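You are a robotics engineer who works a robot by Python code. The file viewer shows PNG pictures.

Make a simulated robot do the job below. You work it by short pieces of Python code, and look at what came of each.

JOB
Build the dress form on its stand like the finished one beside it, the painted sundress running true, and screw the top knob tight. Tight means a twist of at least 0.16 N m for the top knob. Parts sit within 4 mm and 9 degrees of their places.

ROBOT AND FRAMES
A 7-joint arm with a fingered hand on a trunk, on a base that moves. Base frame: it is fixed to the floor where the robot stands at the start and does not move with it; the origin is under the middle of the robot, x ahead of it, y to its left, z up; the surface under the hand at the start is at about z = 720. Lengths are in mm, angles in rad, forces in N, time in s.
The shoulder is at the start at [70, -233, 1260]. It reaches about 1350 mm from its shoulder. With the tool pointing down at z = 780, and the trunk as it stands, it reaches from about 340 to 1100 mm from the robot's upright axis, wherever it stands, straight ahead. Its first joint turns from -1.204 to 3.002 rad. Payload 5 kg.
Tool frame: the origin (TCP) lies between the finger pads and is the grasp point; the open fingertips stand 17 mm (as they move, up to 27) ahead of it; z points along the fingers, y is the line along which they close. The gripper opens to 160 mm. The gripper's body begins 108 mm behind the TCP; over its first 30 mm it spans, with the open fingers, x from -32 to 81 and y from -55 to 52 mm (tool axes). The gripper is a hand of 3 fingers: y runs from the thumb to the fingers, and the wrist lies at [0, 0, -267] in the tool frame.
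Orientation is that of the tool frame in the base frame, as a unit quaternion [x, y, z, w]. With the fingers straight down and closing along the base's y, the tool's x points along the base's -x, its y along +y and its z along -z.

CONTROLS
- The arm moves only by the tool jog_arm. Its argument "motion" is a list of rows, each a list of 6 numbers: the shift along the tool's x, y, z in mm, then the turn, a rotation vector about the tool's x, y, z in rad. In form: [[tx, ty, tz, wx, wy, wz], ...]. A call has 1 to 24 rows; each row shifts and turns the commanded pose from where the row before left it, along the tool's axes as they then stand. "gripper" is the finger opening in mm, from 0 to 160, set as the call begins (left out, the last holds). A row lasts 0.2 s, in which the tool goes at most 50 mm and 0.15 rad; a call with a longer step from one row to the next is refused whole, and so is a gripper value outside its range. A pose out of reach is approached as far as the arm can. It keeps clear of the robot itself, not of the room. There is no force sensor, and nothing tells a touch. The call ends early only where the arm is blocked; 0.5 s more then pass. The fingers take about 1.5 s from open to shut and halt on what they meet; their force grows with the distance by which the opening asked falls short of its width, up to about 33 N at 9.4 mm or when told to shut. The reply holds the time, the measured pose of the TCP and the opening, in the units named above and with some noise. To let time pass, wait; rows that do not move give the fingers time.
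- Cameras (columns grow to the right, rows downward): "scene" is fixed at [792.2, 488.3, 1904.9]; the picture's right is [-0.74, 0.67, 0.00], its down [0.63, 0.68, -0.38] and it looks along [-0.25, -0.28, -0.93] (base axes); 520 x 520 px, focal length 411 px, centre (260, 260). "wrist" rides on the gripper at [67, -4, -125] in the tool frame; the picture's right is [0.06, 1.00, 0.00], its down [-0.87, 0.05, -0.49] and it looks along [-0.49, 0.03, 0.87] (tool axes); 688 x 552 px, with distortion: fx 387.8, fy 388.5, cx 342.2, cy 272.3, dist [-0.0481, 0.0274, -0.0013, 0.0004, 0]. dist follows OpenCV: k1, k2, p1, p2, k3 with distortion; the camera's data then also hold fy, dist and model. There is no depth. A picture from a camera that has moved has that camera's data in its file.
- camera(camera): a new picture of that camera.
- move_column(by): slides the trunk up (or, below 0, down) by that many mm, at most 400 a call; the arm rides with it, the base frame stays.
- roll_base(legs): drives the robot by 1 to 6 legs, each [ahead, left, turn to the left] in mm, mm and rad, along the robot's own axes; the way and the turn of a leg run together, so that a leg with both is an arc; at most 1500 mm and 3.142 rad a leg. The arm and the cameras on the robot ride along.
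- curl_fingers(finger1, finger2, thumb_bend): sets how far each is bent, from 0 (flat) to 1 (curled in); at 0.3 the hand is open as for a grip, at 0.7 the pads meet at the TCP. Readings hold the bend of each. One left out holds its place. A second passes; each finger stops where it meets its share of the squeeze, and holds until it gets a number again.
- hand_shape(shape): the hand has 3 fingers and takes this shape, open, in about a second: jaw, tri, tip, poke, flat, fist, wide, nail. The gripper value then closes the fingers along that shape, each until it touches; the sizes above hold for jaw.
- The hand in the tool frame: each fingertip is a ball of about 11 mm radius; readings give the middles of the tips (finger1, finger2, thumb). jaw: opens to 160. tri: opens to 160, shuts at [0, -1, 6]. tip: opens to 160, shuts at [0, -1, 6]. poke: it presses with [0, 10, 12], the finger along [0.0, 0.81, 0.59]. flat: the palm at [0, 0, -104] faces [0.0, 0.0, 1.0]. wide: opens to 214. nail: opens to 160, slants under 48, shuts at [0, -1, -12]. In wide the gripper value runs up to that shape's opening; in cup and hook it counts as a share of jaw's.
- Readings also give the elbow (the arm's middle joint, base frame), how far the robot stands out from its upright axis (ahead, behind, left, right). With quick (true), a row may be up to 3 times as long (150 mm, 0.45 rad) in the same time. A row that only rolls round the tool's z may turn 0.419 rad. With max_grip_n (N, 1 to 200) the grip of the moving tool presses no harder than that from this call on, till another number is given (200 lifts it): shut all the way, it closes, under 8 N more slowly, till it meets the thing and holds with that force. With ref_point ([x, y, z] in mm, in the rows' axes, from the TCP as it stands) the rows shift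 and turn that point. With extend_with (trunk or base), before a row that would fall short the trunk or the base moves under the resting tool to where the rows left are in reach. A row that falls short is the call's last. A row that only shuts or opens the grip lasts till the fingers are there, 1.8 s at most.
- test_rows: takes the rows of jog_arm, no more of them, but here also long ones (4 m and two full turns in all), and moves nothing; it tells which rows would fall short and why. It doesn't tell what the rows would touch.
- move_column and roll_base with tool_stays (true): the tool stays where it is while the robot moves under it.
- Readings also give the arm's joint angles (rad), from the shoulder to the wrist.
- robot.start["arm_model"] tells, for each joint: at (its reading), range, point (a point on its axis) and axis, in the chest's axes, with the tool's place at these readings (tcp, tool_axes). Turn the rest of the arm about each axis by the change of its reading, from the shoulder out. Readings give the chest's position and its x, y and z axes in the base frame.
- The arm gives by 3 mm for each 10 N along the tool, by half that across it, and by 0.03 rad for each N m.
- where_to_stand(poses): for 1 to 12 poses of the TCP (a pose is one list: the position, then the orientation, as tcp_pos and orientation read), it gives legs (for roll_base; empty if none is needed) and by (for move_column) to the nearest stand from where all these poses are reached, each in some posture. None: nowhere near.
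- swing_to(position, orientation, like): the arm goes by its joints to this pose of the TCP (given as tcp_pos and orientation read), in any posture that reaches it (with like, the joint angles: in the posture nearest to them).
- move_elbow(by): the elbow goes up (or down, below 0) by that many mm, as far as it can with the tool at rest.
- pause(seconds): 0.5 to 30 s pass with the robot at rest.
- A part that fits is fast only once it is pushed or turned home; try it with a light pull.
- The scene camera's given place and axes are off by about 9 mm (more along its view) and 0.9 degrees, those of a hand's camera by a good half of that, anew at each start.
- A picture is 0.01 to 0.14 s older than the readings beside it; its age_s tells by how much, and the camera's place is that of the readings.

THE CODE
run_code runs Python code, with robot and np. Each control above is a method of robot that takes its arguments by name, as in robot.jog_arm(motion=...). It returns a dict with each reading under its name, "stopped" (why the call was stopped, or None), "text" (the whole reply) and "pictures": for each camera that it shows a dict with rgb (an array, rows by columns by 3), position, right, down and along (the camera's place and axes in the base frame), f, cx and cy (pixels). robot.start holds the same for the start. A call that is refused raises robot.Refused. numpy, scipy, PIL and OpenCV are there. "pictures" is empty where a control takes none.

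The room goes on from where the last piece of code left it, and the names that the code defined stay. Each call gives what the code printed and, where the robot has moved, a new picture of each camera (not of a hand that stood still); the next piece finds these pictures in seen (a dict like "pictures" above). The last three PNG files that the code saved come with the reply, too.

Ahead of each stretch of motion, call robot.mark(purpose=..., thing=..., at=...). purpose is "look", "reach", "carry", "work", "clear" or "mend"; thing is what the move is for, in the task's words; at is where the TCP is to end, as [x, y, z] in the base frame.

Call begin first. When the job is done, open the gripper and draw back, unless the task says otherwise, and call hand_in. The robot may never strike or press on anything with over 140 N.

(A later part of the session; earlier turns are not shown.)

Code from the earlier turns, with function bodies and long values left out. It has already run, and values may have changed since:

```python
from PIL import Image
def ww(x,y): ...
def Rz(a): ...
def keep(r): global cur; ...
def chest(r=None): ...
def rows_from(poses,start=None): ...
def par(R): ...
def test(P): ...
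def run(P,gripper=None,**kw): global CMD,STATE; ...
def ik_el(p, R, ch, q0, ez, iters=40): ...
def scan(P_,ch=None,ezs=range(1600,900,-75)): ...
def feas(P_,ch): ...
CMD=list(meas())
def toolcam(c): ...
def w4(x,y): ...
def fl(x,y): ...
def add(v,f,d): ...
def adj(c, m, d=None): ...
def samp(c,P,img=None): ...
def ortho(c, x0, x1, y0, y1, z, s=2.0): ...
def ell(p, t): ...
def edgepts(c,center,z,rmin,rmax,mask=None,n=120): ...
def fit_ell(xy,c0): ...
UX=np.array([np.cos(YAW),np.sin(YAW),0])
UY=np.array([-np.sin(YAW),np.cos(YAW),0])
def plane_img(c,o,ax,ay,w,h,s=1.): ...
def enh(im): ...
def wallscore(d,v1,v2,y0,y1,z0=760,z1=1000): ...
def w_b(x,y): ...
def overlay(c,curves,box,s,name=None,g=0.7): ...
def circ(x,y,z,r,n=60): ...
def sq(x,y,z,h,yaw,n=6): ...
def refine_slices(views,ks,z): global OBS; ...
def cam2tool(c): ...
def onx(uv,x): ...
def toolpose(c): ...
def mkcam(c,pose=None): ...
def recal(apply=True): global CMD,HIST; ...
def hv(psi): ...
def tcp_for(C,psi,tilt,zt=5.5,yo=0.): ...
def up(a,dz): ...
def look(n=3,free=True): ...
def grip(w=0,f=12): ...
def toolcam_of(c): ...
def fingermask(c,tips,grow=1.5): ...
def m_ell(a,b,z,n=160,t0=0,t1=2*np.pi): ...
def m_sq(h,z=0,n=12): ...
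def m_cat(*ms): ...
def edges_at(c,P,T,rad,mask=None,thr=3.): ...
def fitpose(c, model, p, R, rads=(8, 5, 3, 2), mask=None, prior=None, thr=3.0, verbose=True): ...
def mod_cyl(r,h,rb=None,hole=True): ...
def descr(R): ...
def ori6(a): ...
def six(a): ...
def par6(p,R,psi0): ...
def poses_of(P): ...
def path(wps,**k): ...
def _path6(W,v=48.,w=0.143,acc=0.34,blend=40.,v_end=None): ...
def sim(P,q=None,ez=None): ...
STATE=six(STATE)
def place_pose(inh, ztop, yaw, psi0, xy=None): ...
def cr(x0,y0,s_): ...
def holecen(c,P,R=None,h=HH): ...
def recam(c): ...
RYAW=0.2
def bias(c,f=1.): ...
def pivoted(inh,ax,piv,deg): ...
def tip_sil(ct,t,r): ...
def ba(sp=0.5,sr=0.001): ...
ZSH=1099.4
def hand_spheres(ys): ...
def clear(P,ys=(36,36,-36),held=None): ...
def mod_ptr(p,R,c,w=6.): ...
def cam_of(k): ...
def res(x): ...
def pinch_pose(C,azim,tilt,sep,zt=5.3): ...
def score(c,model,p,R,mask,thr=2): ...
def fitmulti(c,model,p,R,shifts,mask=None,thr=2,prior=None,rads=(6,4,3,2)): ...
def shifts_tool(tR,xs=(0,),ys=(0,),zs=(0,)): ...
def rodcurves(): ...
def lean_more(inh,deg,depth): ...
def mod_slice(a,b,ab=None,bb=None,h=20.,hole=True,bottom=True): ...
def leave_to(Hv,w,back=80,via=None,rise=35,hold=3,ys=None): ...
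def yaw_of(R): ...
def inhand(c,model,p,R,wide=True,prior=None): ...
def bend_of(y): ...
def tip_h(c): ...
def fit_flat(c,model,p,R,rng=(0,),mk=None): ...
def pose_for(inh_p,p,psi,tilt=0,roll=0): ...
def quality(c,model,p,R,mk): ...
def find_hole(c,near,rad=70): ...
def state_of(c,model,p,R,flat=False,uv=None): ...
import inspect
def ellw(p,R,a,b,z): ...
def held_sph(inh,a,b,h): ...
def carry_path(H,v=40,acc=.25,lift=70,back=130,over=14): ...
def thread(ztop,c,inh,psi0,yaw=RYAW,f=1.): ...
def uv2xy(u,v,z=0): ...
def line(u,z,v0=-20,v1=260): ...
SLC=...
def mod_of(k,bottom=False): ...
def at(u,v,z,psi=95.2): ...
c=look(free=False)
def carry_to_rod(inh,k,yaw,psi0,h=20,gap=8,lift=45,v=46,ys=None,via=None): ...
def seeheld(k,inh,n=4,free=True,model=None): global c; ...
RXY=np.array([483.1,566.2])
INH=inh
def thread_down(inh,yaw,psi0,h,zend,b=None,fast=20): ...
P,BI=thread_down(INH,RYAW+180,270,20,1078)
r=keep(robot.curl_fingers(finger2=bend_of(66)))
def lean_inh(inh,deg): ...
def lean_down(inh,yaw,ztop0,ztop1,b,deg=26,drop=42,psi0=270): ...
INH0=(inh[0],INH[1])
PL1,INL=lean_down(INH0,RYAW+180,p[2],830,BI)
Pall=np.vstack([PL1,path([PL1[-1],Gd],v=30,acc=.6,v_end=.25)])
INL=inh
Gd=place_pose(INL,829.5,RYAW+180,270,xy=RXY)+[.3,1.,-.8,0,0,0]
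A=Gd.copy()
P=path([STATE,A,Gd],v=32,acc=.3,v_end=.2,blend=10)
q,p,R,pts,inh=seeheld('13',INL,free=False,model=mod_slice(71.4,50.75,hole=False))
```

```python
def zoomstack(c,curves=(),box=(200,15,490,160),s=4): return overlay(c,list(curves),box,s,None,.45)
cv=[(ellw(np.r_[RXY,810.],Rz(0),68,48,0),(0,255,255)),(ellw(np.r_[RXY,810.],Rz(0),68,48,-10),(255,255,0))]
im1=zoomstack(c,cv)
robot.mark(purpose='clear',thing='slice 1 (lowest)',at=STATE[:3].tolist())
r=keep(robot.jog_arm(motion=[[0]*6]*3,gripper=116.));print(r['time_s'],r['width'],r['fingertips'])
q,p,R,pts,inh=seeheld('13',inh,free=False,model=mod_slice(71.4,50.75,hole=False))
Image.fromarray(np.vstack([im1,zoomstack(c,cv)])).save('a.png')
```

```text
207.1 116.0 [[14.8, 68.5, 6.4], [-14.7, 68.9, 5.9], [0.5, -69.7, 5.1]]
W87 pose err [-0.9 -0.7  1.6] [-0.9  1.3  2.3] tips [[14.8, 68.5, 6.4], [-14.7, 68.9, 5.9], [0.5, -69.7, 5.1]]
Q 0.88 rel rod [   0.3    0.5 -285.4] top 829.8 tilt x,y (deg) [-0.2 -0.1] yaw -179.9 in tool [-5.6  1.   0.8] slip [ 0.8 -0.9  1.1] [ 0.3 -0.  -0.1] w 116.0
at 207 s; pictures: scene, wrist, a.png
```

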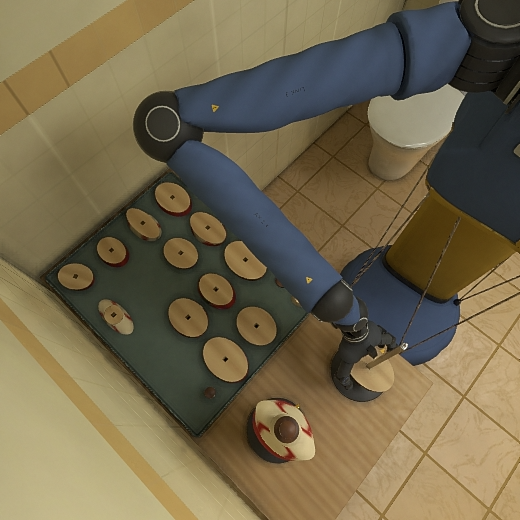

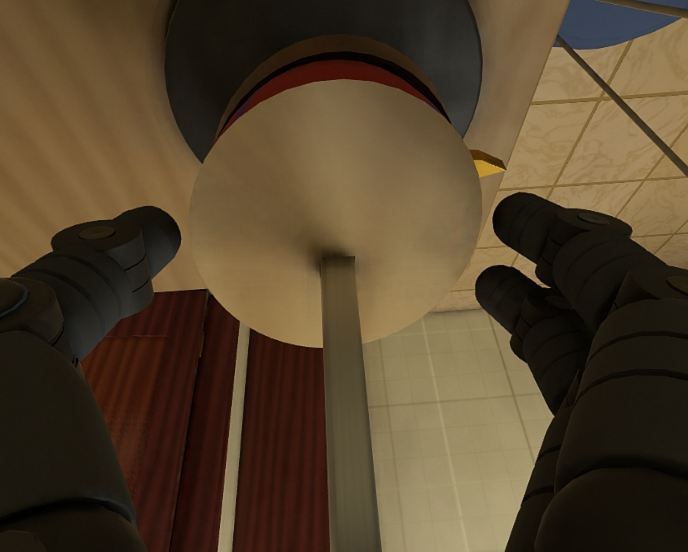

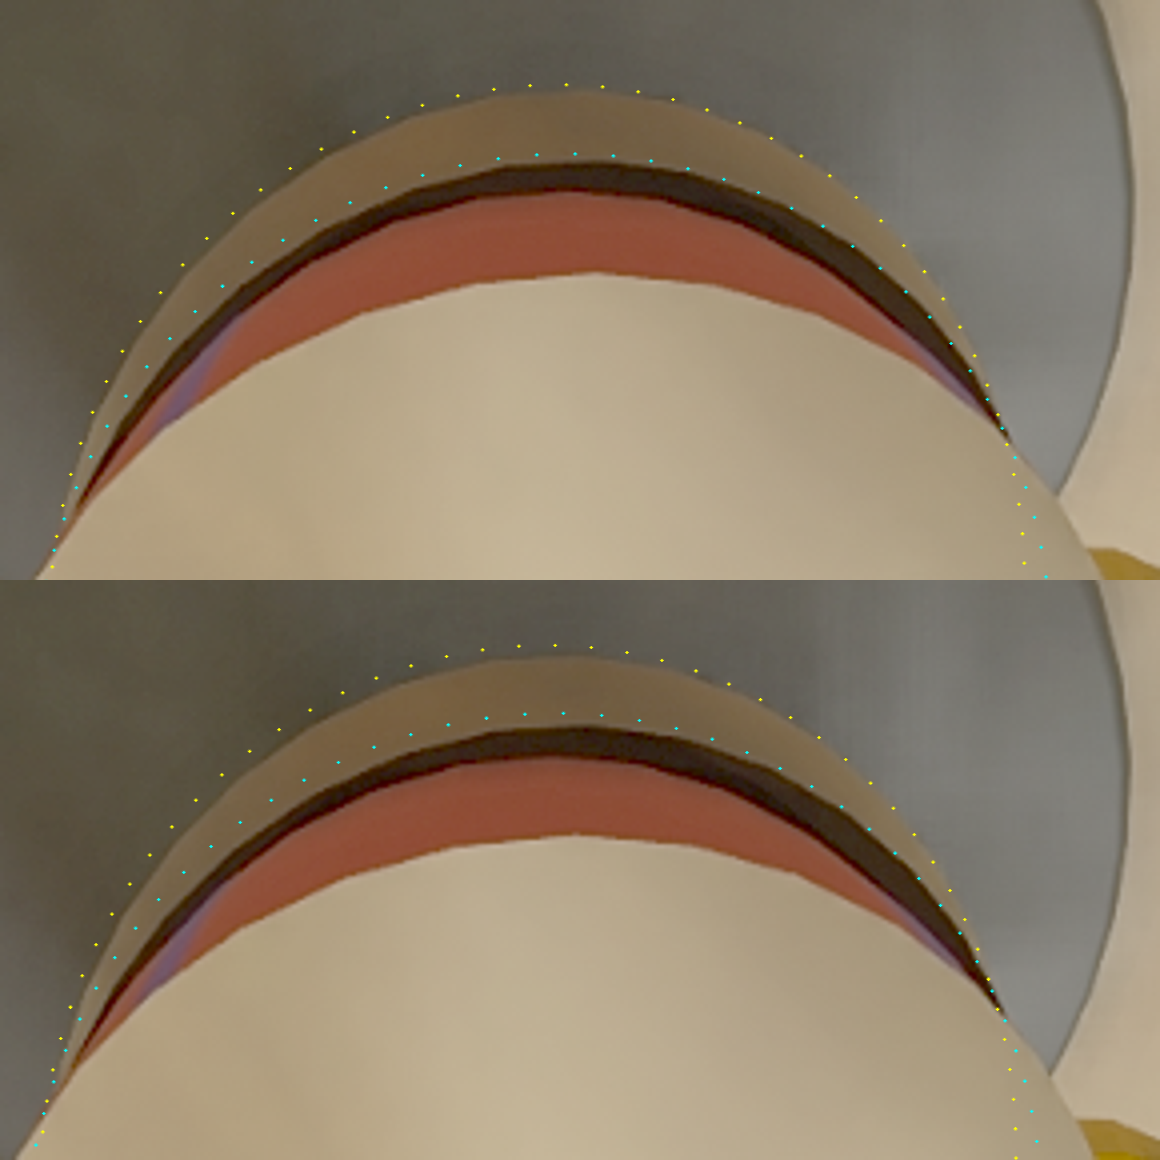

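```python
STACK=[830,72]
def go_hover(Hv,w,back=70,rise=25,via=None,hold=0,f=14,mark=None,ymax=None,do=True,end_up=60):
    h=hv(STATE[3]);dp=Hv[3:]-STATE[3:]
    A=STATE+np.r_[h*back+[0,0,rise],dp*[.07,.0,.0]]
    d=A[:2]-Hv[:2];d/=np.linalg.norm(d)
    B=Hv+np.r_[d*45,end_up,-dp*.09]
    for ww in(.12,.135,.148):
        P=path([STATE,A]+(via or [])+[B,Hv],blend=[45]+[120]*len(via or [])+[55],w=ww,v=48)
        if len(P)+hold<=24:break
    y=ymax or max(w/2+11,abs(cur['fingertips'][0][1]))
    cl=clear(P,(y,y,-y))
    if hold:P=np.vstack([[STATE]*hold,P])
    t=test(P)['text'];print(len(P),cl,t[:160])
    ok='every row' in t and min(v[0] for k_,v in cl.items() if k_!='stack')>7 and (cl['stack'][0]>3 or cl['stack'][1]<3)
    if ok and do:
        robot.mark(purpose='reach',thing=mark,at=Hv[:3].tolist());run(P,gripper=w,max_grip_n=f)
    return ok
def see_flat(k,p0=None,yaw=None,free=True):
    global c
    c=look(free=free)
    p0=np.r_[SLC[k][4],743.] if p0 is None else p0
    q,p,R,pts,inh=state_of(c,mod_of(k),p0,Rz(np.radians(SLC[k][5] if yaw is None else yaw)),flat=True)
    print('u,v %.1f %.1f'%(p@UX,p@UY),'hand u,v,z %.1f %.1f %.1f'%(c['tool'][0]@UX,c['tool'][0]@UY,c['tool'][0][2]))
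    return q,p,R,pts,inh
Hv=np.r_[SLC['6'][4],785,95,0,0]
if go_hover(Hv,110,mark='slice 2',end_up=40):
    q,p,R,pts,inh=see_flat('6')
    overlay(c,[(pts,(0,255,0)),(line(439,722.4,-20,200),(255,0,0)),(line(439,732.4,-20,200),(255,255,0))],(0,0,688,552),2,'a.png',.6)
```

```text
23 {'rod': (27.5, 0), 'stack': (-10.6, 0), 'model': (108.4, 0), 'back': (363.1, 0), 'right': (389.3, 22), 'floor': (41.6, 22)} every row is in reach
fingertips at the last pose, as now bent (base frame): [[563.0, 127.0, 780.0], [565.0, 97.0, 780.0], [426.0, 100.0, 781.0]]
t 212.2 pos [495.  105.5 785. ] err [-0.7 -2.3  0. ] rot err mrad [2.7 2.9 1.8] w 108.3 q [1.44, 1.342, -2.093, 2.147, -1.023, -0.367, 2.34] elbow [316.0, -213.0, 1366.6]
W88 pose err [-0.7 -1.6  0.7] [1.8 3.5 2.1] tips [[14.7, 65.3, 7.4], [-14.9, 65.4, 6.8], [0.4, -66.7, 4.5]]
Q 1.00 [494.4 108.  743.1] tilt x,y (deg) [ 0.2 -0.1] yaw 4.8 in tool [ 1.8 -0.3 42.6] [-0.0, -0.001, -1.0] tips [[65.5, 13.2, 35.1], [65.8, -16.4, 35.7], [-66.4, -1.7, 38.1]]
u,v 502.1 63.6 hand u,v,z 502.5 61.7 785.7
at 212 s; pictures: scene, wrist, a.png
```

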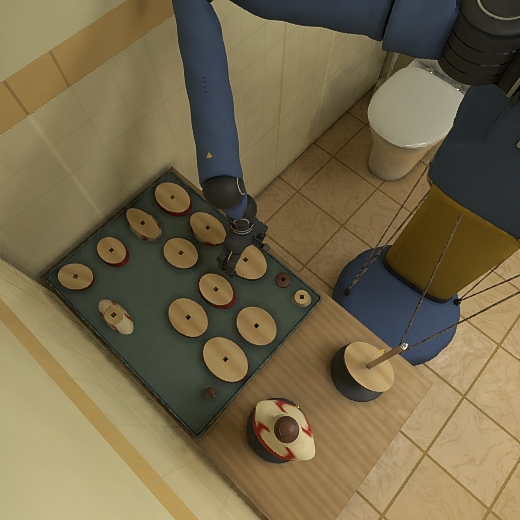

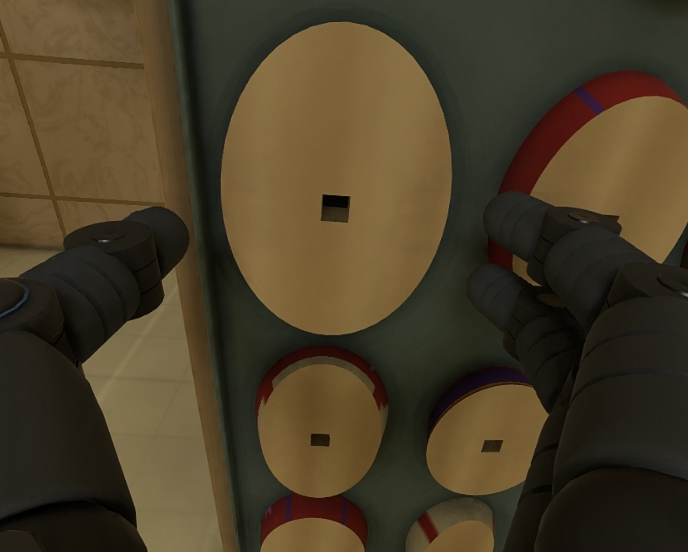

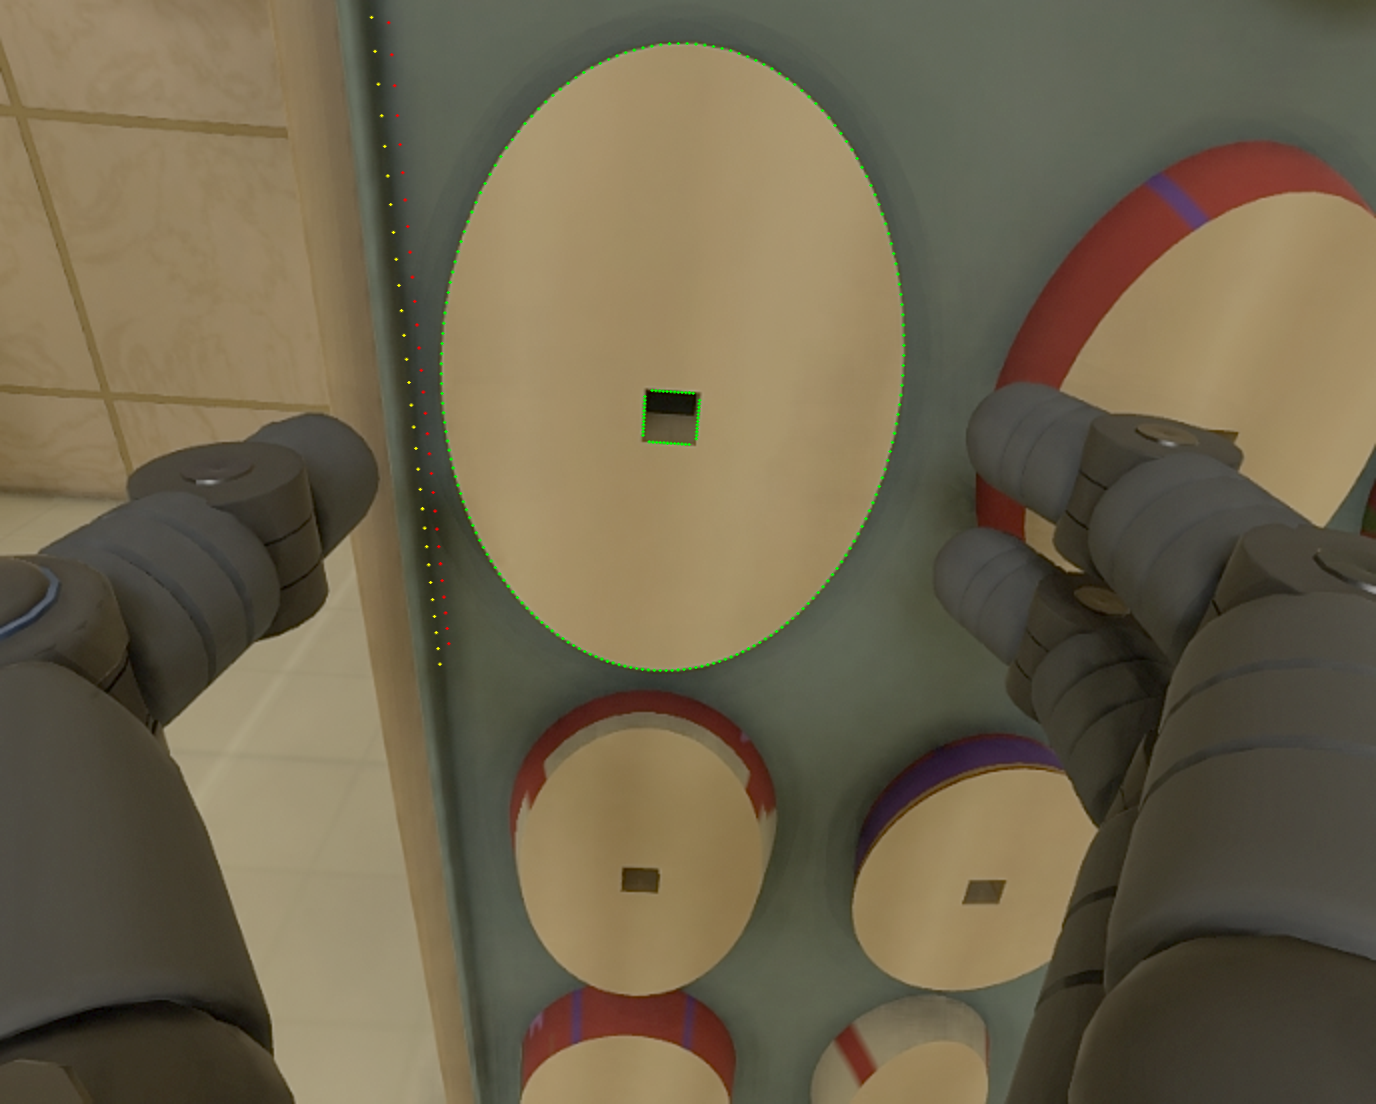

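```python
def scoop(p,R,u0,u1,u2,psi,zg=743.9,zr=753):
    b=CMD[0]-c['tool'][0];v0=p@UY
    def at(u,z): return np.r_[uv2xy(u,v0,z)+b,psi,0,0]
    w=[STATE,at(u0,zr),at(u1,zr),at(u2,746.5),at(u2,zg)]
    return np.array([w[0]+(w[1]-w[0])*f for f in(.3,.65,.92)]+[w[1]+(w[2]-w[1])*f for f in(.03,.3,.6,.88,1.,1.)]+[w[2]+(w[3]-w[2])*[.8,.8,.3,0,0,0],w[3],w[4]])
P=scoop(p,R,502.3,518.4,515,94.9)
robot.mark(purpose='reach',thing='slice 2',at=P[-1,:3].tolist())
run(P)
q,p,R,pts,inh=see_flat('6',uv2xy(514,63.6,743),4.8,free=False)
```

```text
t 214.9 pos [508.1 109.3 743.4] err [ 0.1 -1.5  0.2] rot err mrad [0.  0.  5.1] w 108.2 q [1.389, 1.297, -2.098, 2.087, -0.962, -0.375, 2.318] elbow [334.8, -200.0, 1346.6]
W89 pose err [-0.1 -1.9  0.6] [-1.2  0.6  5.4] tips [[14.7, 65.3, 7.4], [-15.1, 65.1, 6.8], [0.4, -66.7, 4.5]]
Q 0.98 [505.8 108.1 743. ] tilt x,y (deg) [ 0.1 -0. ] yaw 4.3 in tool [-0.6 -2.2  0.8] [-0.002, 0.0, -1.0] tips [[67.2, 16.4, -6.6], [67.5, -13.4, -6.0], [-64.5, -0.0, -3.7]]
u,v 513.4 62.7 hand u,v,z 515.5 63.3 743.8
at 215 s; pictures: scene, wrist
```

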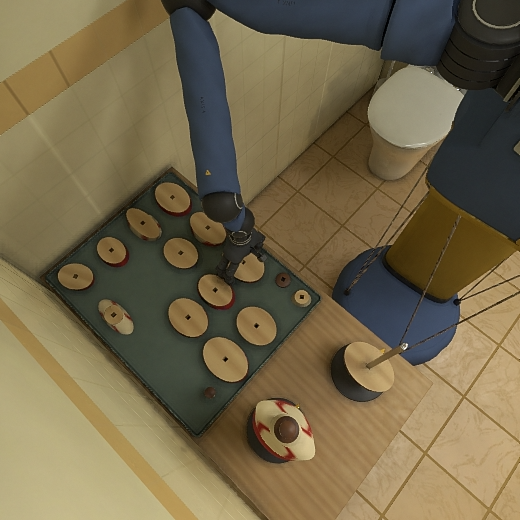

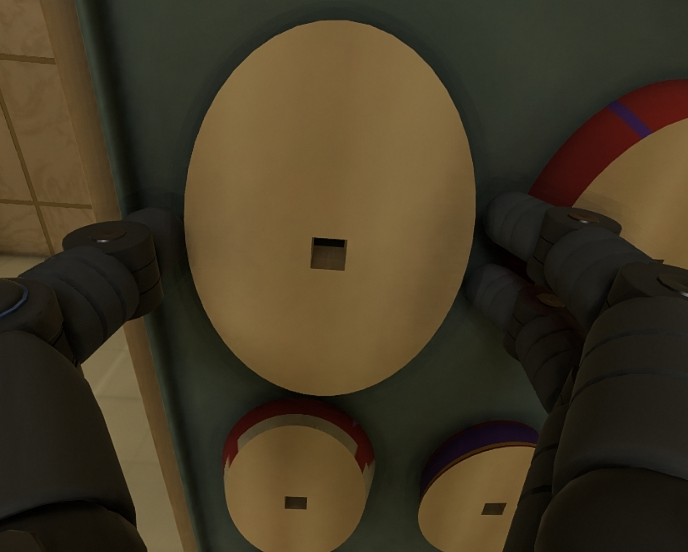

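```python
def grip_lift(k,inh,name,f=14,dz=(2,6,13,22,30),under=20,model=None):
    w=2*SLC[k][1]-under
    grip(w,f)
    robot.mark(purpose='carry',thing=name,at=up(STATE,dz[-1])[:3].tolist())
    run(np.array([up(STATE,d) for d in dz]))
    q,p,R,pts,new=seeheld(k,inh,free=False,model=model)
    ok=q>.85 and p[2]>742+dz[-1]-5 and abs(R[2,2])>np.cos(np.radians(3))
    return ok,new
ok,INH=grip_lift('6',inh,'slice 2')
if ok:
    H,P,ok,cl=carry_to_rod(INH,'6',RYAW+180,270)
    if ok and cl['rod'][0]>6 and cl['model'][0]>30:
        robot.mark(purpose='carry',thing='slice 2',at=H[:3].tolist());run(P)
        q,p,R,pts,inh=seeheld('6',INH)
```

```text
t 216.0 w 98.2 tips [[14.8, 60.2, 6.1], [-15.0, 60.4, 6.9], [0.4, -58.6, 5.3]] bend [0.45, 0.45, 0.46] None
t 217.5 pos [508.2 109.  773.8] err [ 0.2 -1.8  0.6] rot err mrad [0.  0.  5.1] w 97.7 q [1.408, 1.321, -2.065, 2.121, -1.018, -0.363, 2.337] elbow [326.6, -208.2, 1354.9]
W90 pose err [-0.8 -1.8  0.8] [-0.2  1.6  5.5] tips [[14.8, 60.2, 6.1], [-15.0, 60.4, 6.9], [0.4, -58.6, 5.3]]
Q 0.97 rel rod [  25.7 -458.5 -342.2] top 773.0 tilt x,y (deg) [ 0.3 -0.1] yaw 4.3 in tool [-0.6  1.3  1.1] slip [0.  3.4 0.3] [0.2 0.  0. ] w 97.7
24 {'rod': (10.7, 21), 'stack': (204.6, 9), 'model': (140.0, 20), 'back': (366.5, 23), 'right': (369.5, 0), 'floor': (41.6, 0)} every row is in reach
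fingertips at the last pose, as now bent (base frame): [[423.0, 549.0, 1138.0], [422.0, 579.0, 1137.0], [541.0, 567.0, 1139.0]]
t 223.4 pos [ 481.4  564.9 1145. ] err [-2.7 -1.5  0.7] rot err mrad [ 2.4 -5.2  1.6] w 97.7 q [2.094, 0.424, -1.868, 2.358, -1.185, 0.281, 0.476] elbow [566.6, 172.5, 1647.5]
W91 pose err [-2.5 -1.1  1. ] [ 2.  -4.4  1.2] tips [[14.8, 60.2, 6.1], [-15.0, 60.4, 6.9], [0.4, -58.6, 5.3]]
Q 0.92 rel rod [-2.5 -1.2 29. ] top 1144.2 tilt x,y (deg) [-0.1 -0.1] yaw -179.8 in tool [-0.6  1.3  1.1] slip [0.  0.  0.1] [-0.1  0.   0.1] w 97.7
at 223 s; pictures: scene, wrist
```

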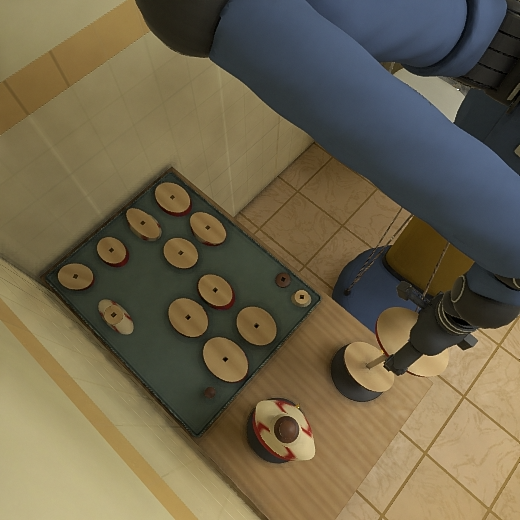

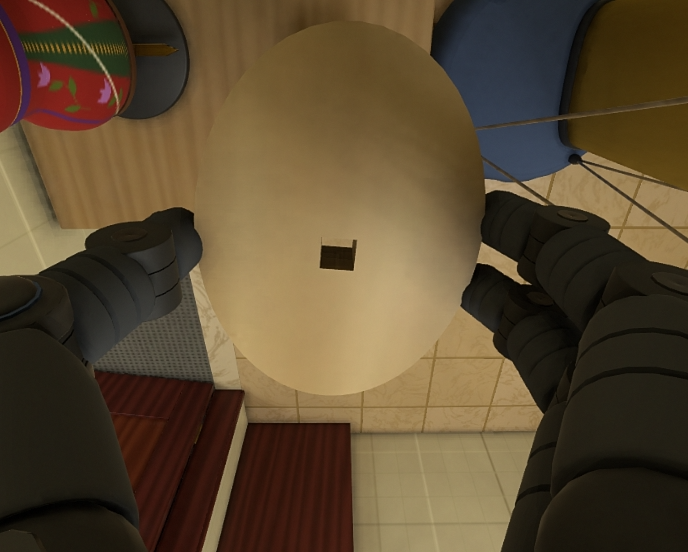

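```python
INH=inh
def thread2(k,inh,yaw,h,zend,psi0=270,model=None):
    e=(CMD[0]-c['tool'][0])[:2];b=np.r_[.35*e+.65*np.array([.6,.9]),0,0,0,0]
    G=place_pose(inh,ZSH+h+3,yaw,psi0,xy=RXY)+b;d=STATE[2]-G[2];rows=[]
    for f,g in((.6,.2),(1,.5),(1,.8),(1,1.)):
        a=STATE+(G-STATE)*f;a[2]=STATE[2]-d*g;rows.append(a)
    run(np.array(rows))
    q,p,R,pts,new=seeheld(k,inh,model=model)
    pb=p-R[:,2]*h;dx=RXY-p[:2];print('offset to correct',dx.round(1))
    if np.linalg.norm(dx)>2.5: return False,new
    A=STATE+np.r_[.9*dx,0,0,0,0];z=p[2];z0=z;rows=[]
    for s in(.6,1.6,3,4.5,8,13,17,20,20,20,20,20,20,20):
        if z<=zend+1e-6:break
        z=max(z-min(s,max(6,(z-zend)*.65)),zend);rows.append(up(A,z-z0))
    run(np.array(rows))
    q,p,R,pts,new=seeheld(k,inh,free=False,model=model)
    return abs(p[2]-zend)<3,new
ok,inh=thread2('6',INH,RYAW+180,20,1078)
```

```text
t 224.5 pos [ 484.   566.8 1123.9] err [-1.7  0.2  0.4] rot err mrad [ 0.8 -1.9 -1.8] w 97.7 q [2.068, 0.414, -1.894, 2.354, -1.176, 0.239, 0.473] elbow [576.4, 176.7, 1635.6]
W92 pose err [-1.7 -0.1  0.5] [ 0.5 -1.9 -2. ] tips [[14.8, 60.2, 6.1], [-15.0, 60.4, 6.9], [0.4, -58.6, 5.3]]
Q 0.88 rel rod [-0.1  0.1  7.8] top 1123.0 tilt x,y (deg) [-0.1  0.1] yaw -179.9 in tool [-0.6  1.3  1. ] slip [-0.  -0.  -0.1] [ 0.   0.1 -0. ] w 97.7
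offset to correct [ 0.4 -0.9]
t 226.5 pos [ 483.8  564.6 1077.2] err [-2.2 -1.2 -1.3] rot err mrad [ 0.8 -1.9 -1.8] w 97.2 q [2.004, 0.398, -1.939, 2.351, -1.161, 0.148, 0.471] elbow [592.9, 187.1, 1603.9]
W93 pose err [-2.3 -1.  -0.9] [-0.4 -1.7 -2.5] tips [[14.8, 60.2, 6.1], [-15.0, 60.4, 6.9], [0.2, -59.5, 4.6]]
Q 0.80 rel rod [ -0.4  -1.5 -38.6] top 1076.6 tilt x,y (deg) [-0.7 -0.1] yaw -179.7 in tool [-0.7  1.3  1. ] slip [-0.2  0.1 -0.1] [ 0.6 -0.1 -0.3] w 97.2
at 226 s; pictures: scene, wrist
```

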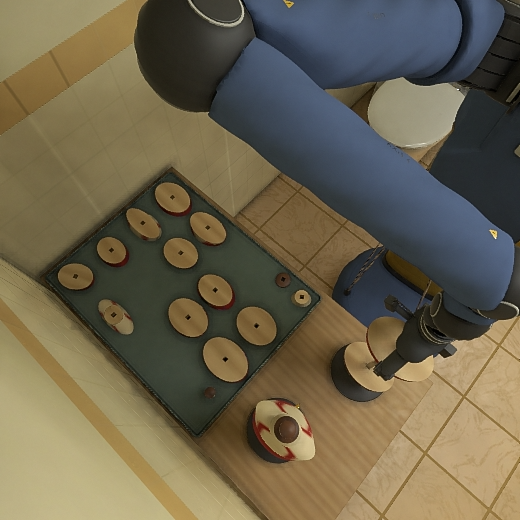

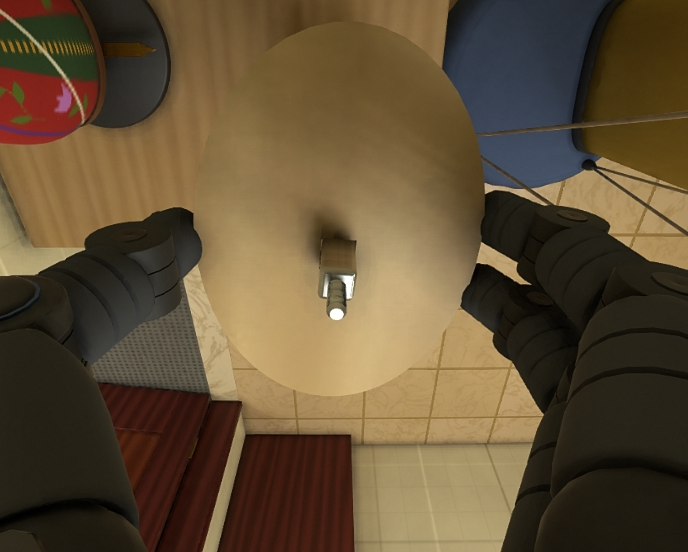

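```python
def lean_and_lower(k,inh,yaw,ztop,name,deg=26,psi0=270):
    y2=cur['fingertips'][1][1]
    r=keep(robot.curl_fingers(finger2=bend_of(y2+11)))
    m=mod_slice(*SLC[k][:2],hole=False)
    q,p,R,pts,new=seeheld(k,inh,free=False,model=m)
    if q<.75 or abs(new[0][2]-inh[0][2])>4: print('slipped?');return False,new
    b=np.r_[.7,1.,0,0,0,0]
    I0=(new[0]+[0,.6,0],inh[1]);drop=min(42,p[2]-ztop-8)
    P1,IL=lean_down(I0,yaw,p[2],ztop,b,deg=deg,drop=drop,psi0=psi0)
    zs=ztop+22
    P=P1
    if p[2]-drop>zs+5:
        G=place_pose(IL,zs,yaw,psi0,xy=RXY)+b;P=np.vstack([P1,path([P1[-1],G],v=32,acc=.6,v_end=.35)])
    cl=clear(P,[t[1] for t in cur['fingertips']]);t=test(P)['text'];print(len(P),cl,t[:100])
    if not('every row' in t and cl['rod'][0]>6): return False,new
    robot.mark(purpose='carry',thing=name,at=place_pose(IL,ztop,yaw,psi0,xy=RXY)[:3].tolist())
    run(P)
    q,p,R,pts,new=seeheld(k,IL,free=False,model=m)
    if q<.75 or p[2]<ztop+2: print('already down?');return q>.75 and abs(p[2]-ztop)<2.5,new
    G=place_pose(new,ztop-.5,yaw,psi0,xy=RXY)+[.5,1.,-.8,0,0,0];print(G-STATE)
    if np.abs(G-STATE)[[0,1,3,4,5]].max()>7: return False,new
    d=STATE[2]-G[2];rows=[]
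    for f,g in((.4,.25),(.8,.55),(1,.8),(1,.94),(1,1.)):
        a=STATE+(G-STATE)*f;a[2]=STATE[2]-d*g;rows.append(a)
    run(np.array(rows))
    q,p,R,pts,new=seeheld(k,new,free=False,model=m)
    return abs(p[2]-ztop)<2.5,new
INH=(inh[0],INH[1])
ok,inh=lean_and_lower('6',INH,RYAW+180,850,'slice 2');print(ok)
```

```text
W94 pose err [-1.5  0.2 -0.5] [ 0.2 -2.4 -2.9] tips [[15.1, 61.5, 5.9], [-14.1, 71.6, 6.8], [-0.2, -58.6, 5.2]]
Q 0.93 rel rod [ -0.2  -0.1 -38.1] top 1077.1 tilt x,y (deg) [-0.1 -0.1] yaw 179.9 in tool [-0.8  2.   0.9] slip [-0.1  0.6 -0.1] [-0.1 -0.1  0.2] w 105.3
13 {'rod': (14.7, 12), 'stack': (23.8, 12), 'model': (109.4, 12), 'back': (363.3, 5), 'right': (726.4, 5), 'floor': (129.6, 12)} every row is in reach
fingertips at the last pose, as now bent (base frame): [[425.0, 549.0, 867.0],
t 230.4 pos [485.9 561.2 874.8] err [-1.  -2.1 -0.7] rot err mrad [-1.9 -2.8  0.2] w 104.7 q [1.546, 0.73, -2.061, 2.274, -0.717, -0.265, -0.105] elbow [567.2, 16.3, 1363.8]
W95 pose err [-1.3 -2.3 -0.2] [-2.6 -1.2  1.1] tips [[15.1, 61.5, 5.9], [-14.1, 71.6, 6.8], [-0.1, -57.9, 5.0]]
Q 0.87 rel rod [  -0.5   -0.3 -241.9] top 873.3 tilt x,y (deg) [ 0.3 -0.4] yaw -179.1 in tool [-4.3  2.9  4.5] slip [-2.3  0.2 -0.5] [-0.6 -0.5 -0.4] w 104.7
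[ -0.1  -1.8 -24.7  -0.7  -0.6   0.4]
t 231.8 pos [484.6 561.1 851.8] err [-2.2 -0.4  1. ] rot err mrad [ 3.  -1.6  2.9] w 104.7 q [1.504, 0.724, -2.068, 2.251, -0.698, -0.298, -0.133] elbow [568.8, 20.3, 1343.8]
W96 pose err [-2.  -0.1  1.6] [ 3.4 -1.4  3.3] tips [[15.1, 61.5, 5.9], [-14.1, 71.6, 6.8], [-0.1, -57.9, 5.0]]
Q 0.89 rel rod [  -1.1    0.4 -264.8] top 850.4 tilt x,y (deg) [-0.1 -0.4] yaw -179.6 in tool [-4.6  2.9  4.6] slip [-0.4 -0.1  0. ] [-0.  -0.2 -0.1] w 104.7
True
at 232 s; pictures: scene, wrist
```

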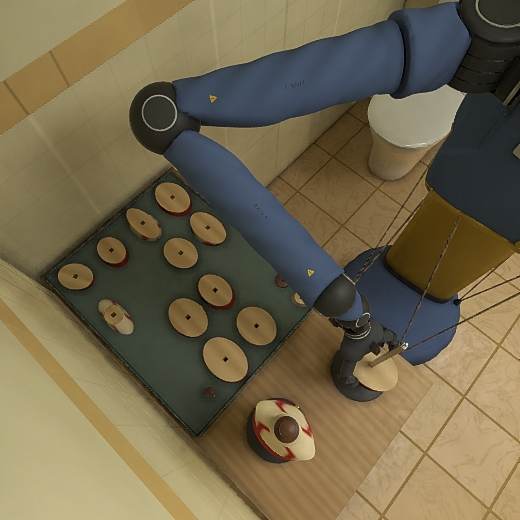

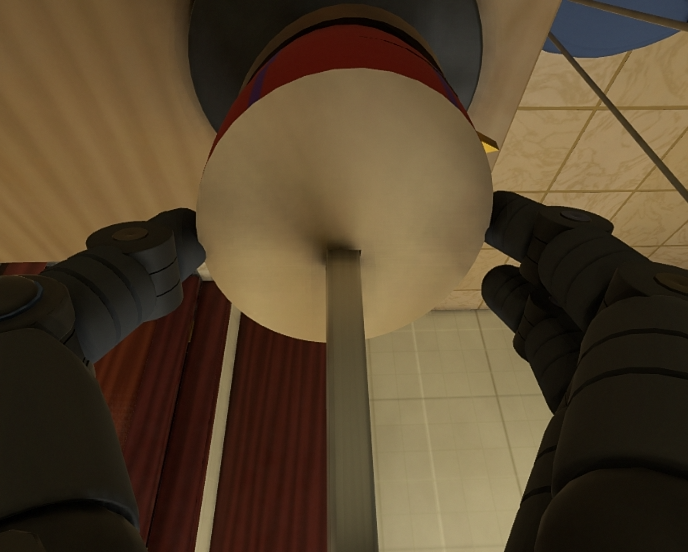

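```python
STACK=[850,74]
def release(w,name,n=3):
    robot.mark(purpose='clear',thing=name,at=STATE[:3].tolist())
    r=keep(robot.jog_arm(motion=[[0]*6]*n,gripper=float(w)));print('released',r['time_s'],r['width'],r['fingertips'])
release(114,'slice 2',2)
Hv=np.r_[uv2xy(760.5,224.5,785),275,0,0]
if go_hover(Hv,114,mark='slice 3',back=85,rise=15,end_up=45):
    q,p,R,pts,inh=see_flat('14')
    overlay(c,[(pts,(0,255,0))],(0,0,688,552),2,'a.png',.6)
```

```text
released 233.1 111.2 [[14.3, 66.4, 5.5], [-14.4, 67.4, 6.7], [-0.2, -65.7, 5.2]]
11 {'rod': (29.6, 0), 'stack': (-11.0, 0), 'model': (61.5, 4), 'back': (133.1, 10), 'right': (507.5, 10), 'floor': (41.6, 10)} every row is in reach
fingertips at the last pose, as now bent (base frame): [[672.0, 269.0, 780.0], [669.0, 299.0, 779.0], [803.0, 296.0, 782.0]]
t 235.8 pos [737.6 289.8 785.9] err [ 0.1 -1.4  0.9] rot err mrad [-0.  -0.   1.8] w 113.2 q [1.567, 0.796, -2.145, 1.731, -0.998, -0.096, -0.6] elbow [548.6, -12.7, 1383.9]
W97 pose err [-0.2 -1.2  0.2] [ 0.9 -0.6  2. ] tips [[14.3, 66.4, 5.5], [-14.4, 67.4, 6.7], [0.1, -68.7, 6.0]]
Q 1.00 [735.6 291.4 743.4] tilt x,y (deg) [-0.1  0.1] yaw 4.8 in tool [-1.4  1.6 41.7] [-0.002, 0.0, -1.0] tips [[-64.7, -16.1, 36.2], [-65.8, 12.6, 35.1], [70.4, -1.3, 35.7]]
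u,v 758.6 224.8 hand u,v,z 760.2 223.4 785.2
at 236 s; pictures: scene, wrist, a.png
```

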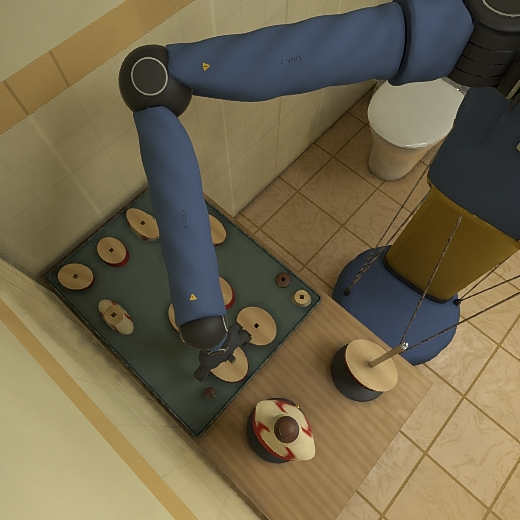

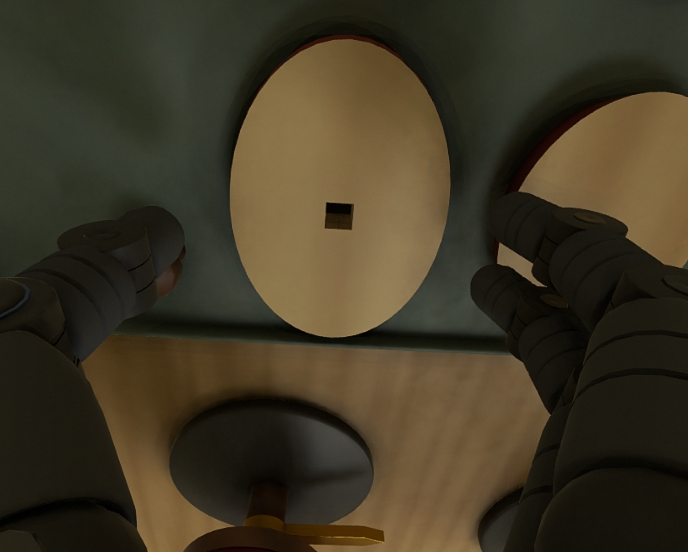

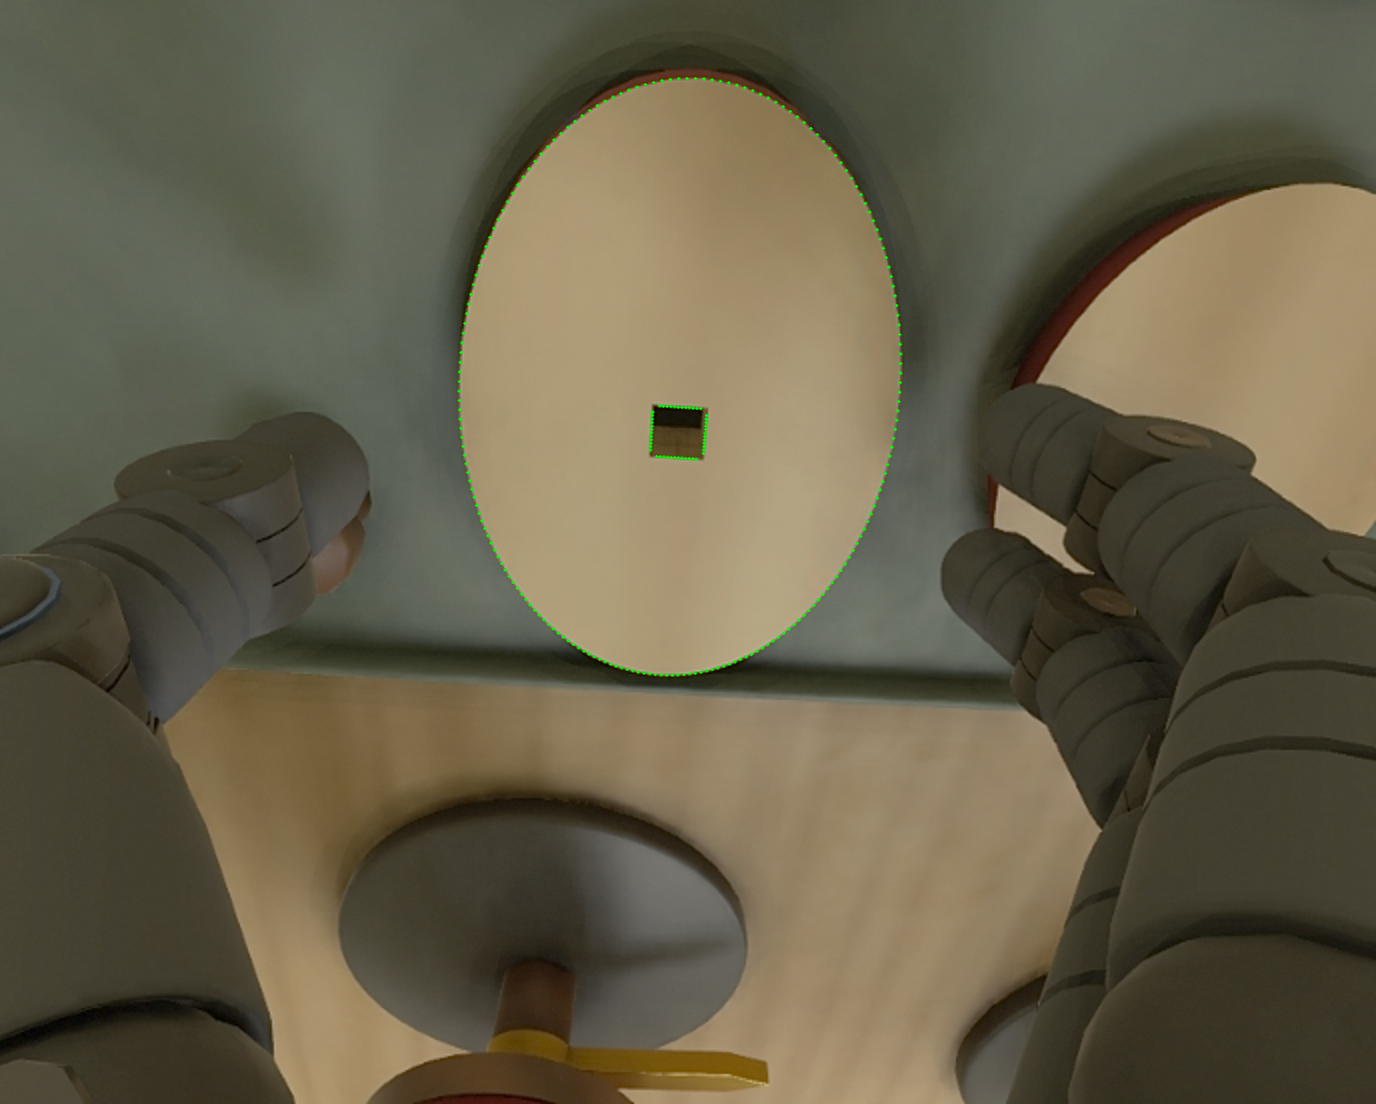

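```python
def descend(p,R,name,dy=0.,dx=0.,zg=743.9,psi=None):
    # dy: where the slice's middle is to lie along the tool's y
    b=CMD[0]-c['tool'][0];psi=psi if psi is not None else yaw_of(R)+90+180*round((STATE[3]-yaw_of(R)-90)/180)
    G=pose_for(np.array([dx,dy,0]),np.r_[p[:2],zg],psi);G[:3]+=b
    d=STATE[2]-G[2];rows=[]
    for f,g in((.7,.22),(1,.55),(1,.82),(1,.95),(1,1.)):
        a=STATE+(G-STATE)*f;a[2]=STATE[2]-d*g;rows.append(a)
    robot.mark(purpose='reach',thing=name,at=G[:3].tolist());run(np.array(rows))
descend(p,R,'slice 3',dy=1.5)
q,p,R,pts,inh=see_flat('14',p,yaw_of(R),free=False)
ok=False
if q>.9 and inh[0][2]<2.5:
    ok,INH=grip_lift('14',inh,'slice 3',under=16)
if ok:
    H,P,ok,cl=carry_to_rod(INH,'14',RYAW,270,v=44,via=[np.r_[620,320,980,273,0,0]]);print(ok)
```

```text
t 237.9 pos [737.4 290.9 744.5] err [ 0.1 -1.8  0.8] rot err mrad [ 1.5 -1.4  4.7] w 113.2 q [1.506, 0.773, -2.145, 1.681, -0.956, -0.117, -0.623] elbow [554.9, -3.9, 1358.3]
W98 pose err [ 0.1 -1.5  1.6] [ 1.4 -2.4  4.8] tips [[14.3, 66.4, 5.5], [-14.4, 67.4, 6.7], [0.1, -68.7, 6.0]]
Q 0.98 [735.5 290.7 744.2] tilt x,y (deg) [-0.1  0.1] yaw 4.8 in tool [0.3 2.  1.1] [-0.002, -0.002, -1.0] tips [[-64.3, -14.3, -4.5], [-65.5, 14.4, -5.6], [70.7, 0.6, -4.8]]
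u,v 758.4 224.2 hand u,v,z 760.4 224.5 745.3
t 239.2 w 94.2 tips [[15.5, 56.7, 6.2], [-15.1, 56.2, 7.2], [-0.5, -61.1, 4.8]] bend [0.47, 0.47, 0.46] None
t 240.6 pos [736.4 291.1 776.5] err [-0.9 -1.6  2.8] rot err mrad [ 1.6 -4.2  6.2] w 93.6 q [1.543, 0.794, -2.131, 1.721, -0.997, -0.11, -0.607] elbow [549.6, -13.4, 1371.7]
W99 pose err [-1.  -0.9  2.5] [ 1.8 -2.7  5.4] tips [[14.8, 56.7, 5.9], [-15.1, 56.2, 7.2], [-0.5, -61.1, 4.8]]
Q 0.97 rel rod [ 254.6 -275.8 -340.5] top 774.7 tilt x,y (deg) [-0.5  0.1] yaw 5.1 in tool [ 0.7 -1.   1.5] slip [ 0.4 -3.   0.4] [ 0.5  0.1 -0.2] w 93.6
17 {'rod': (10.2, 14), 'stack': (175.6, 5), 'model': (79.2, 2), 'back': (139.1, 0), 'right': (510.7, 0), 'floor': (39.7, 0)} every row is in reach
fingertips at the last pose, as now bent (base frame): [[423.0, 552.0, 1139.0], [424.0, 582.0, 1138.0], [541.0, 567.0, 1140.0]]
True
at 241 s; pictures: scene, wrist
```

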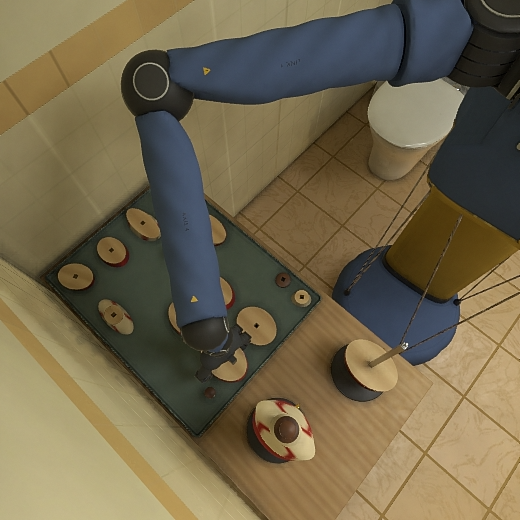

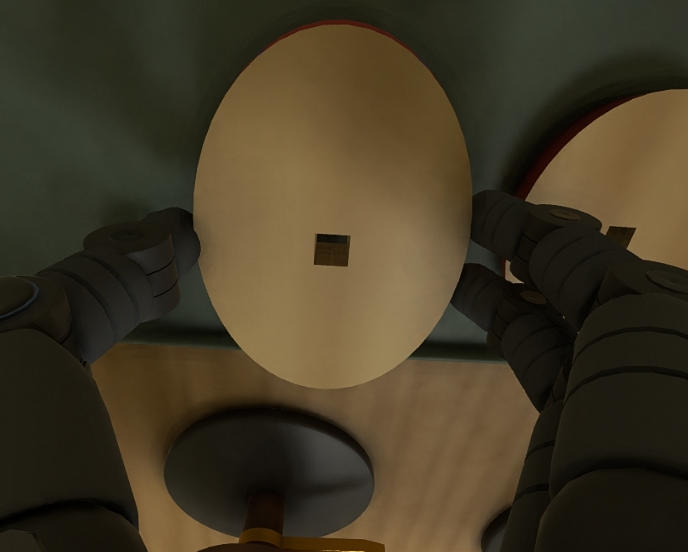

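```python
robot.mark(purpose='carry',thing='slice 3',at=H[:3].tolist());run(P)
q,p,R,pts,inh=seeheld('14',INH)
if q>.85 and np.linalg.norm(inh[0]-INH[0])<1.5:
    INH=inh
    ok,inh=thread2('14',INH,RYAW,20,1078);print(ok)
```

```text
t 244.9 pos [ 479.4  567.  1145.5] err [-2.4 -0.7  0.8] rot err mrad [-1.1 -0.7  1. ] w 93.1 q [2.086, 0.424, -1.862, 2.356, -1.189, 0.283, 0.492] elbow [569.9, 170.8, 1650.4]
W100 pose err [-2.2 -1.2  1.3] [-1.5  0.4  1.1] tips [[14.8, 56.7, 5.9], [-15.1, 56.2, 7.2], [0.2, -59.6, 4.7]]
Q 0.92 rel rod [-2.1 -1.  28.9] top 1144.1 tilt x,y (deg) [0.2 0.1] yaw 0.0 in tool [ 0.5 -1.1  1.9] slip [-0.1 -0.1  0.3] [-0.2 -0.   0.3] w 93.1
t 246.0 pos [ 481.6  567.  1125.9] err [-1.6 -0.7  1.6] rot err mrad [-2.1  3.5 -3.5] w 93.1 q [2.059, 0.414, -1.888, 2.353, -1.176, 0.243, 0.489] elbow [575.6, 179.8, 1635.9]
W101 pose err [-1.5 -0.1  0.9] [-1.6  3.4 -4.3] tips [[14.8, 56.7, 5.9], [-15.1, 56.2, 7.2], [0.2, -59.6, 4.7]]
Q 0.91 rel rod [-0.   0.1  8.1] top 1123.3 tilt x,y (deg) [0.2 0.1] yaw -0.0 in tool [ 0.5 -1.1  1.8] slip [-0.  0. -0.] [-0.  0. -0.] w 93.1
offset to correct [ 0.3 -0.9]
t 247.9 pos [ 481.9  567.9 1079.9] err [-1.6  1.   1. ] rot err mrad [0.7 0.7 2.2] w 93.5 q [1.988, 0.4, -1.927, 2.353, -1.169, 0.143, 0.48] elbow [593.7, 188.4, 1600.7]
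W102 pose err [-2.1  0.3  1. ] [0.6 0.8 2.5] tips [[14.6, 57.3, 7.4], [-14.9, 56.6, 7.2], [0.2, -59.6, 4.7]]
Q 0.80 rel rod [ -1.1  -0.1 -37.1] top 1078.1 tilt x,y (deg) [-1. -0.] yaw 0.8 in tool [ 0.3 -0.3  1.8] slip [-0.2  0.8 -0. ] [ 1.1  0.  -0.4] w 93.5
True
at 248 s; pictures: scene, wrist
```

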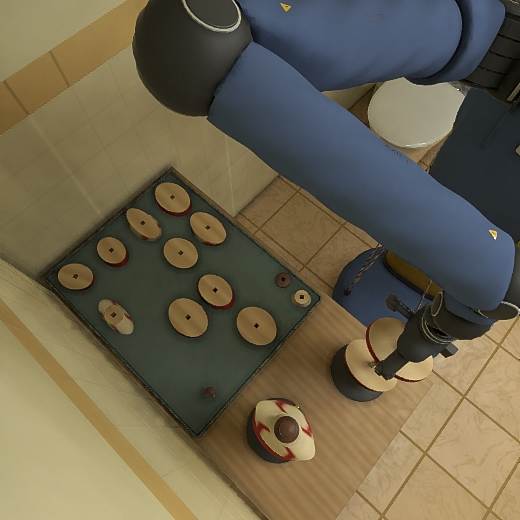

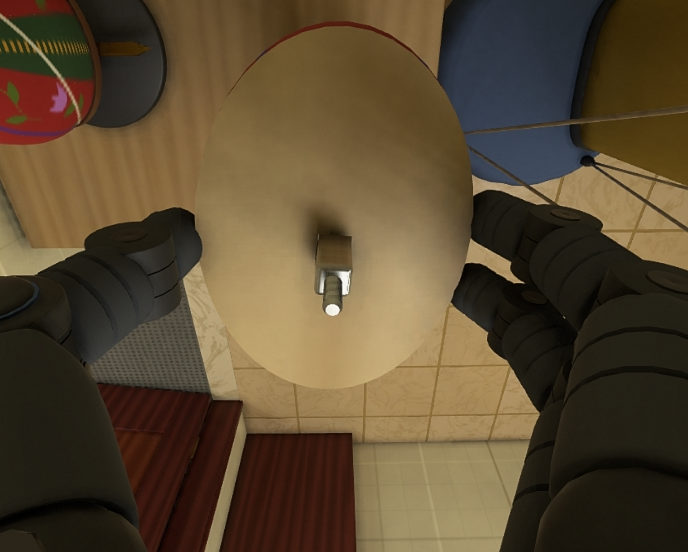

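```python
src=inspect.getsource(lean_and_lower).replace("b=np.r_[.7,1.,0,0,0,0]","b=np.r_[1.3,1.,0,0,0,0]").replace("+[.5,1.,-.8,0,0,0]","+[1.2,.9,-.8,0,0,0]")
SRC={'lean_and_lower':src};exec(src,globals())
INH=(inh[0],INH[1])
ok,inh=lean_and_lower('14',INH,RYAW,870,'slice 3');print(ok)
```

```text
W103 pose err [-1.3  0.1  0.6] [ 2.3 -2.6  1.5] tips [[14.8, 57.9, 5.9], [-15.0, 68.6, 6.9], [-0.6, -60.2, 4.9]]
Q 0.95 rel rod [ -1.2  -0.3 -37.7] top 1077.5 tilt x,y (deg) [-0.1 -0.1] yaw 0.2 in tool [0.3 0.5 2. ] slip [-0.1  0.8  0.2] [-0.1  0.   0. ] w 103.2
12 {'rod': (13.5, 6), 'stack': (24.6, 11), 'model': (110.2, 11), 'back': (363.4, 5), 'right': (727.2, 11), 'floor': (150.4, 11)} every row is in reach
fingertips at the last pose, as now bent (base frame): [[426.0, 551.0, 889.0],
t 251.7 pos [485.  563.4 896.5] err [-1.  -1.  -0.1] rot err mrad [-8.1 -3.5 -4.1] w 102.2 q [1.564, 0.731, -2.042, 2.295, -0.742, -0.262, -0.058] elbow [569.3, 14.8, 1377.1]
W104 pose err [-1.4 -1.1 -0.1] [-7.3 -2.7 -3.8] tips [[15.5, 59.3, 6.5], [-14.9, 67.3, 7.4], [-0.4, -57.0, 5.9]]
Q 0.89 rel rod [  -0.7    0.5 -225.3] top 889.9 tilt x,y (deg) [0.2 0.2] yaw 1.6 in tool [-0.9  2.   7.9] slip [-0.4  0.7  2.4] [-1.  -0.1 -1.4] w 102.2
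[  0.6  -1.5 -21.3  -1.7  -0.2   0.3]
t 253.0 pos [485.7 562.1 876.3] err [-0.9 -0.8  1. ] rot err mrad [-5.4 -1.3  2.3] w 101.7 q [1.51, 0.728, -2.053, 2.267, -0.717, -0.307, -0.086] elbow [567.7, 20.8, 1362.3]
W105 pose err [-1.7 -1.   1.3] [-5.3 -1.8  2.3] tips [[15.5, 59.3, 6.5], [-14.9, 67.3, 7.4], [-0.4, -57.0, 5.9]]
Q 0.87 rel rod [  -0.9   -0.1 -245.5] top 869.7 tilt x,y (deg) [ 0.2 -0.1] yaw 1.3 in tool [-1.5  2.6  8.5] slip [-0.6  0.7  0.6] [-0.8 -0.3 -0.8] w 101.7
True
at 253 s; pictures: scene, wrist
```

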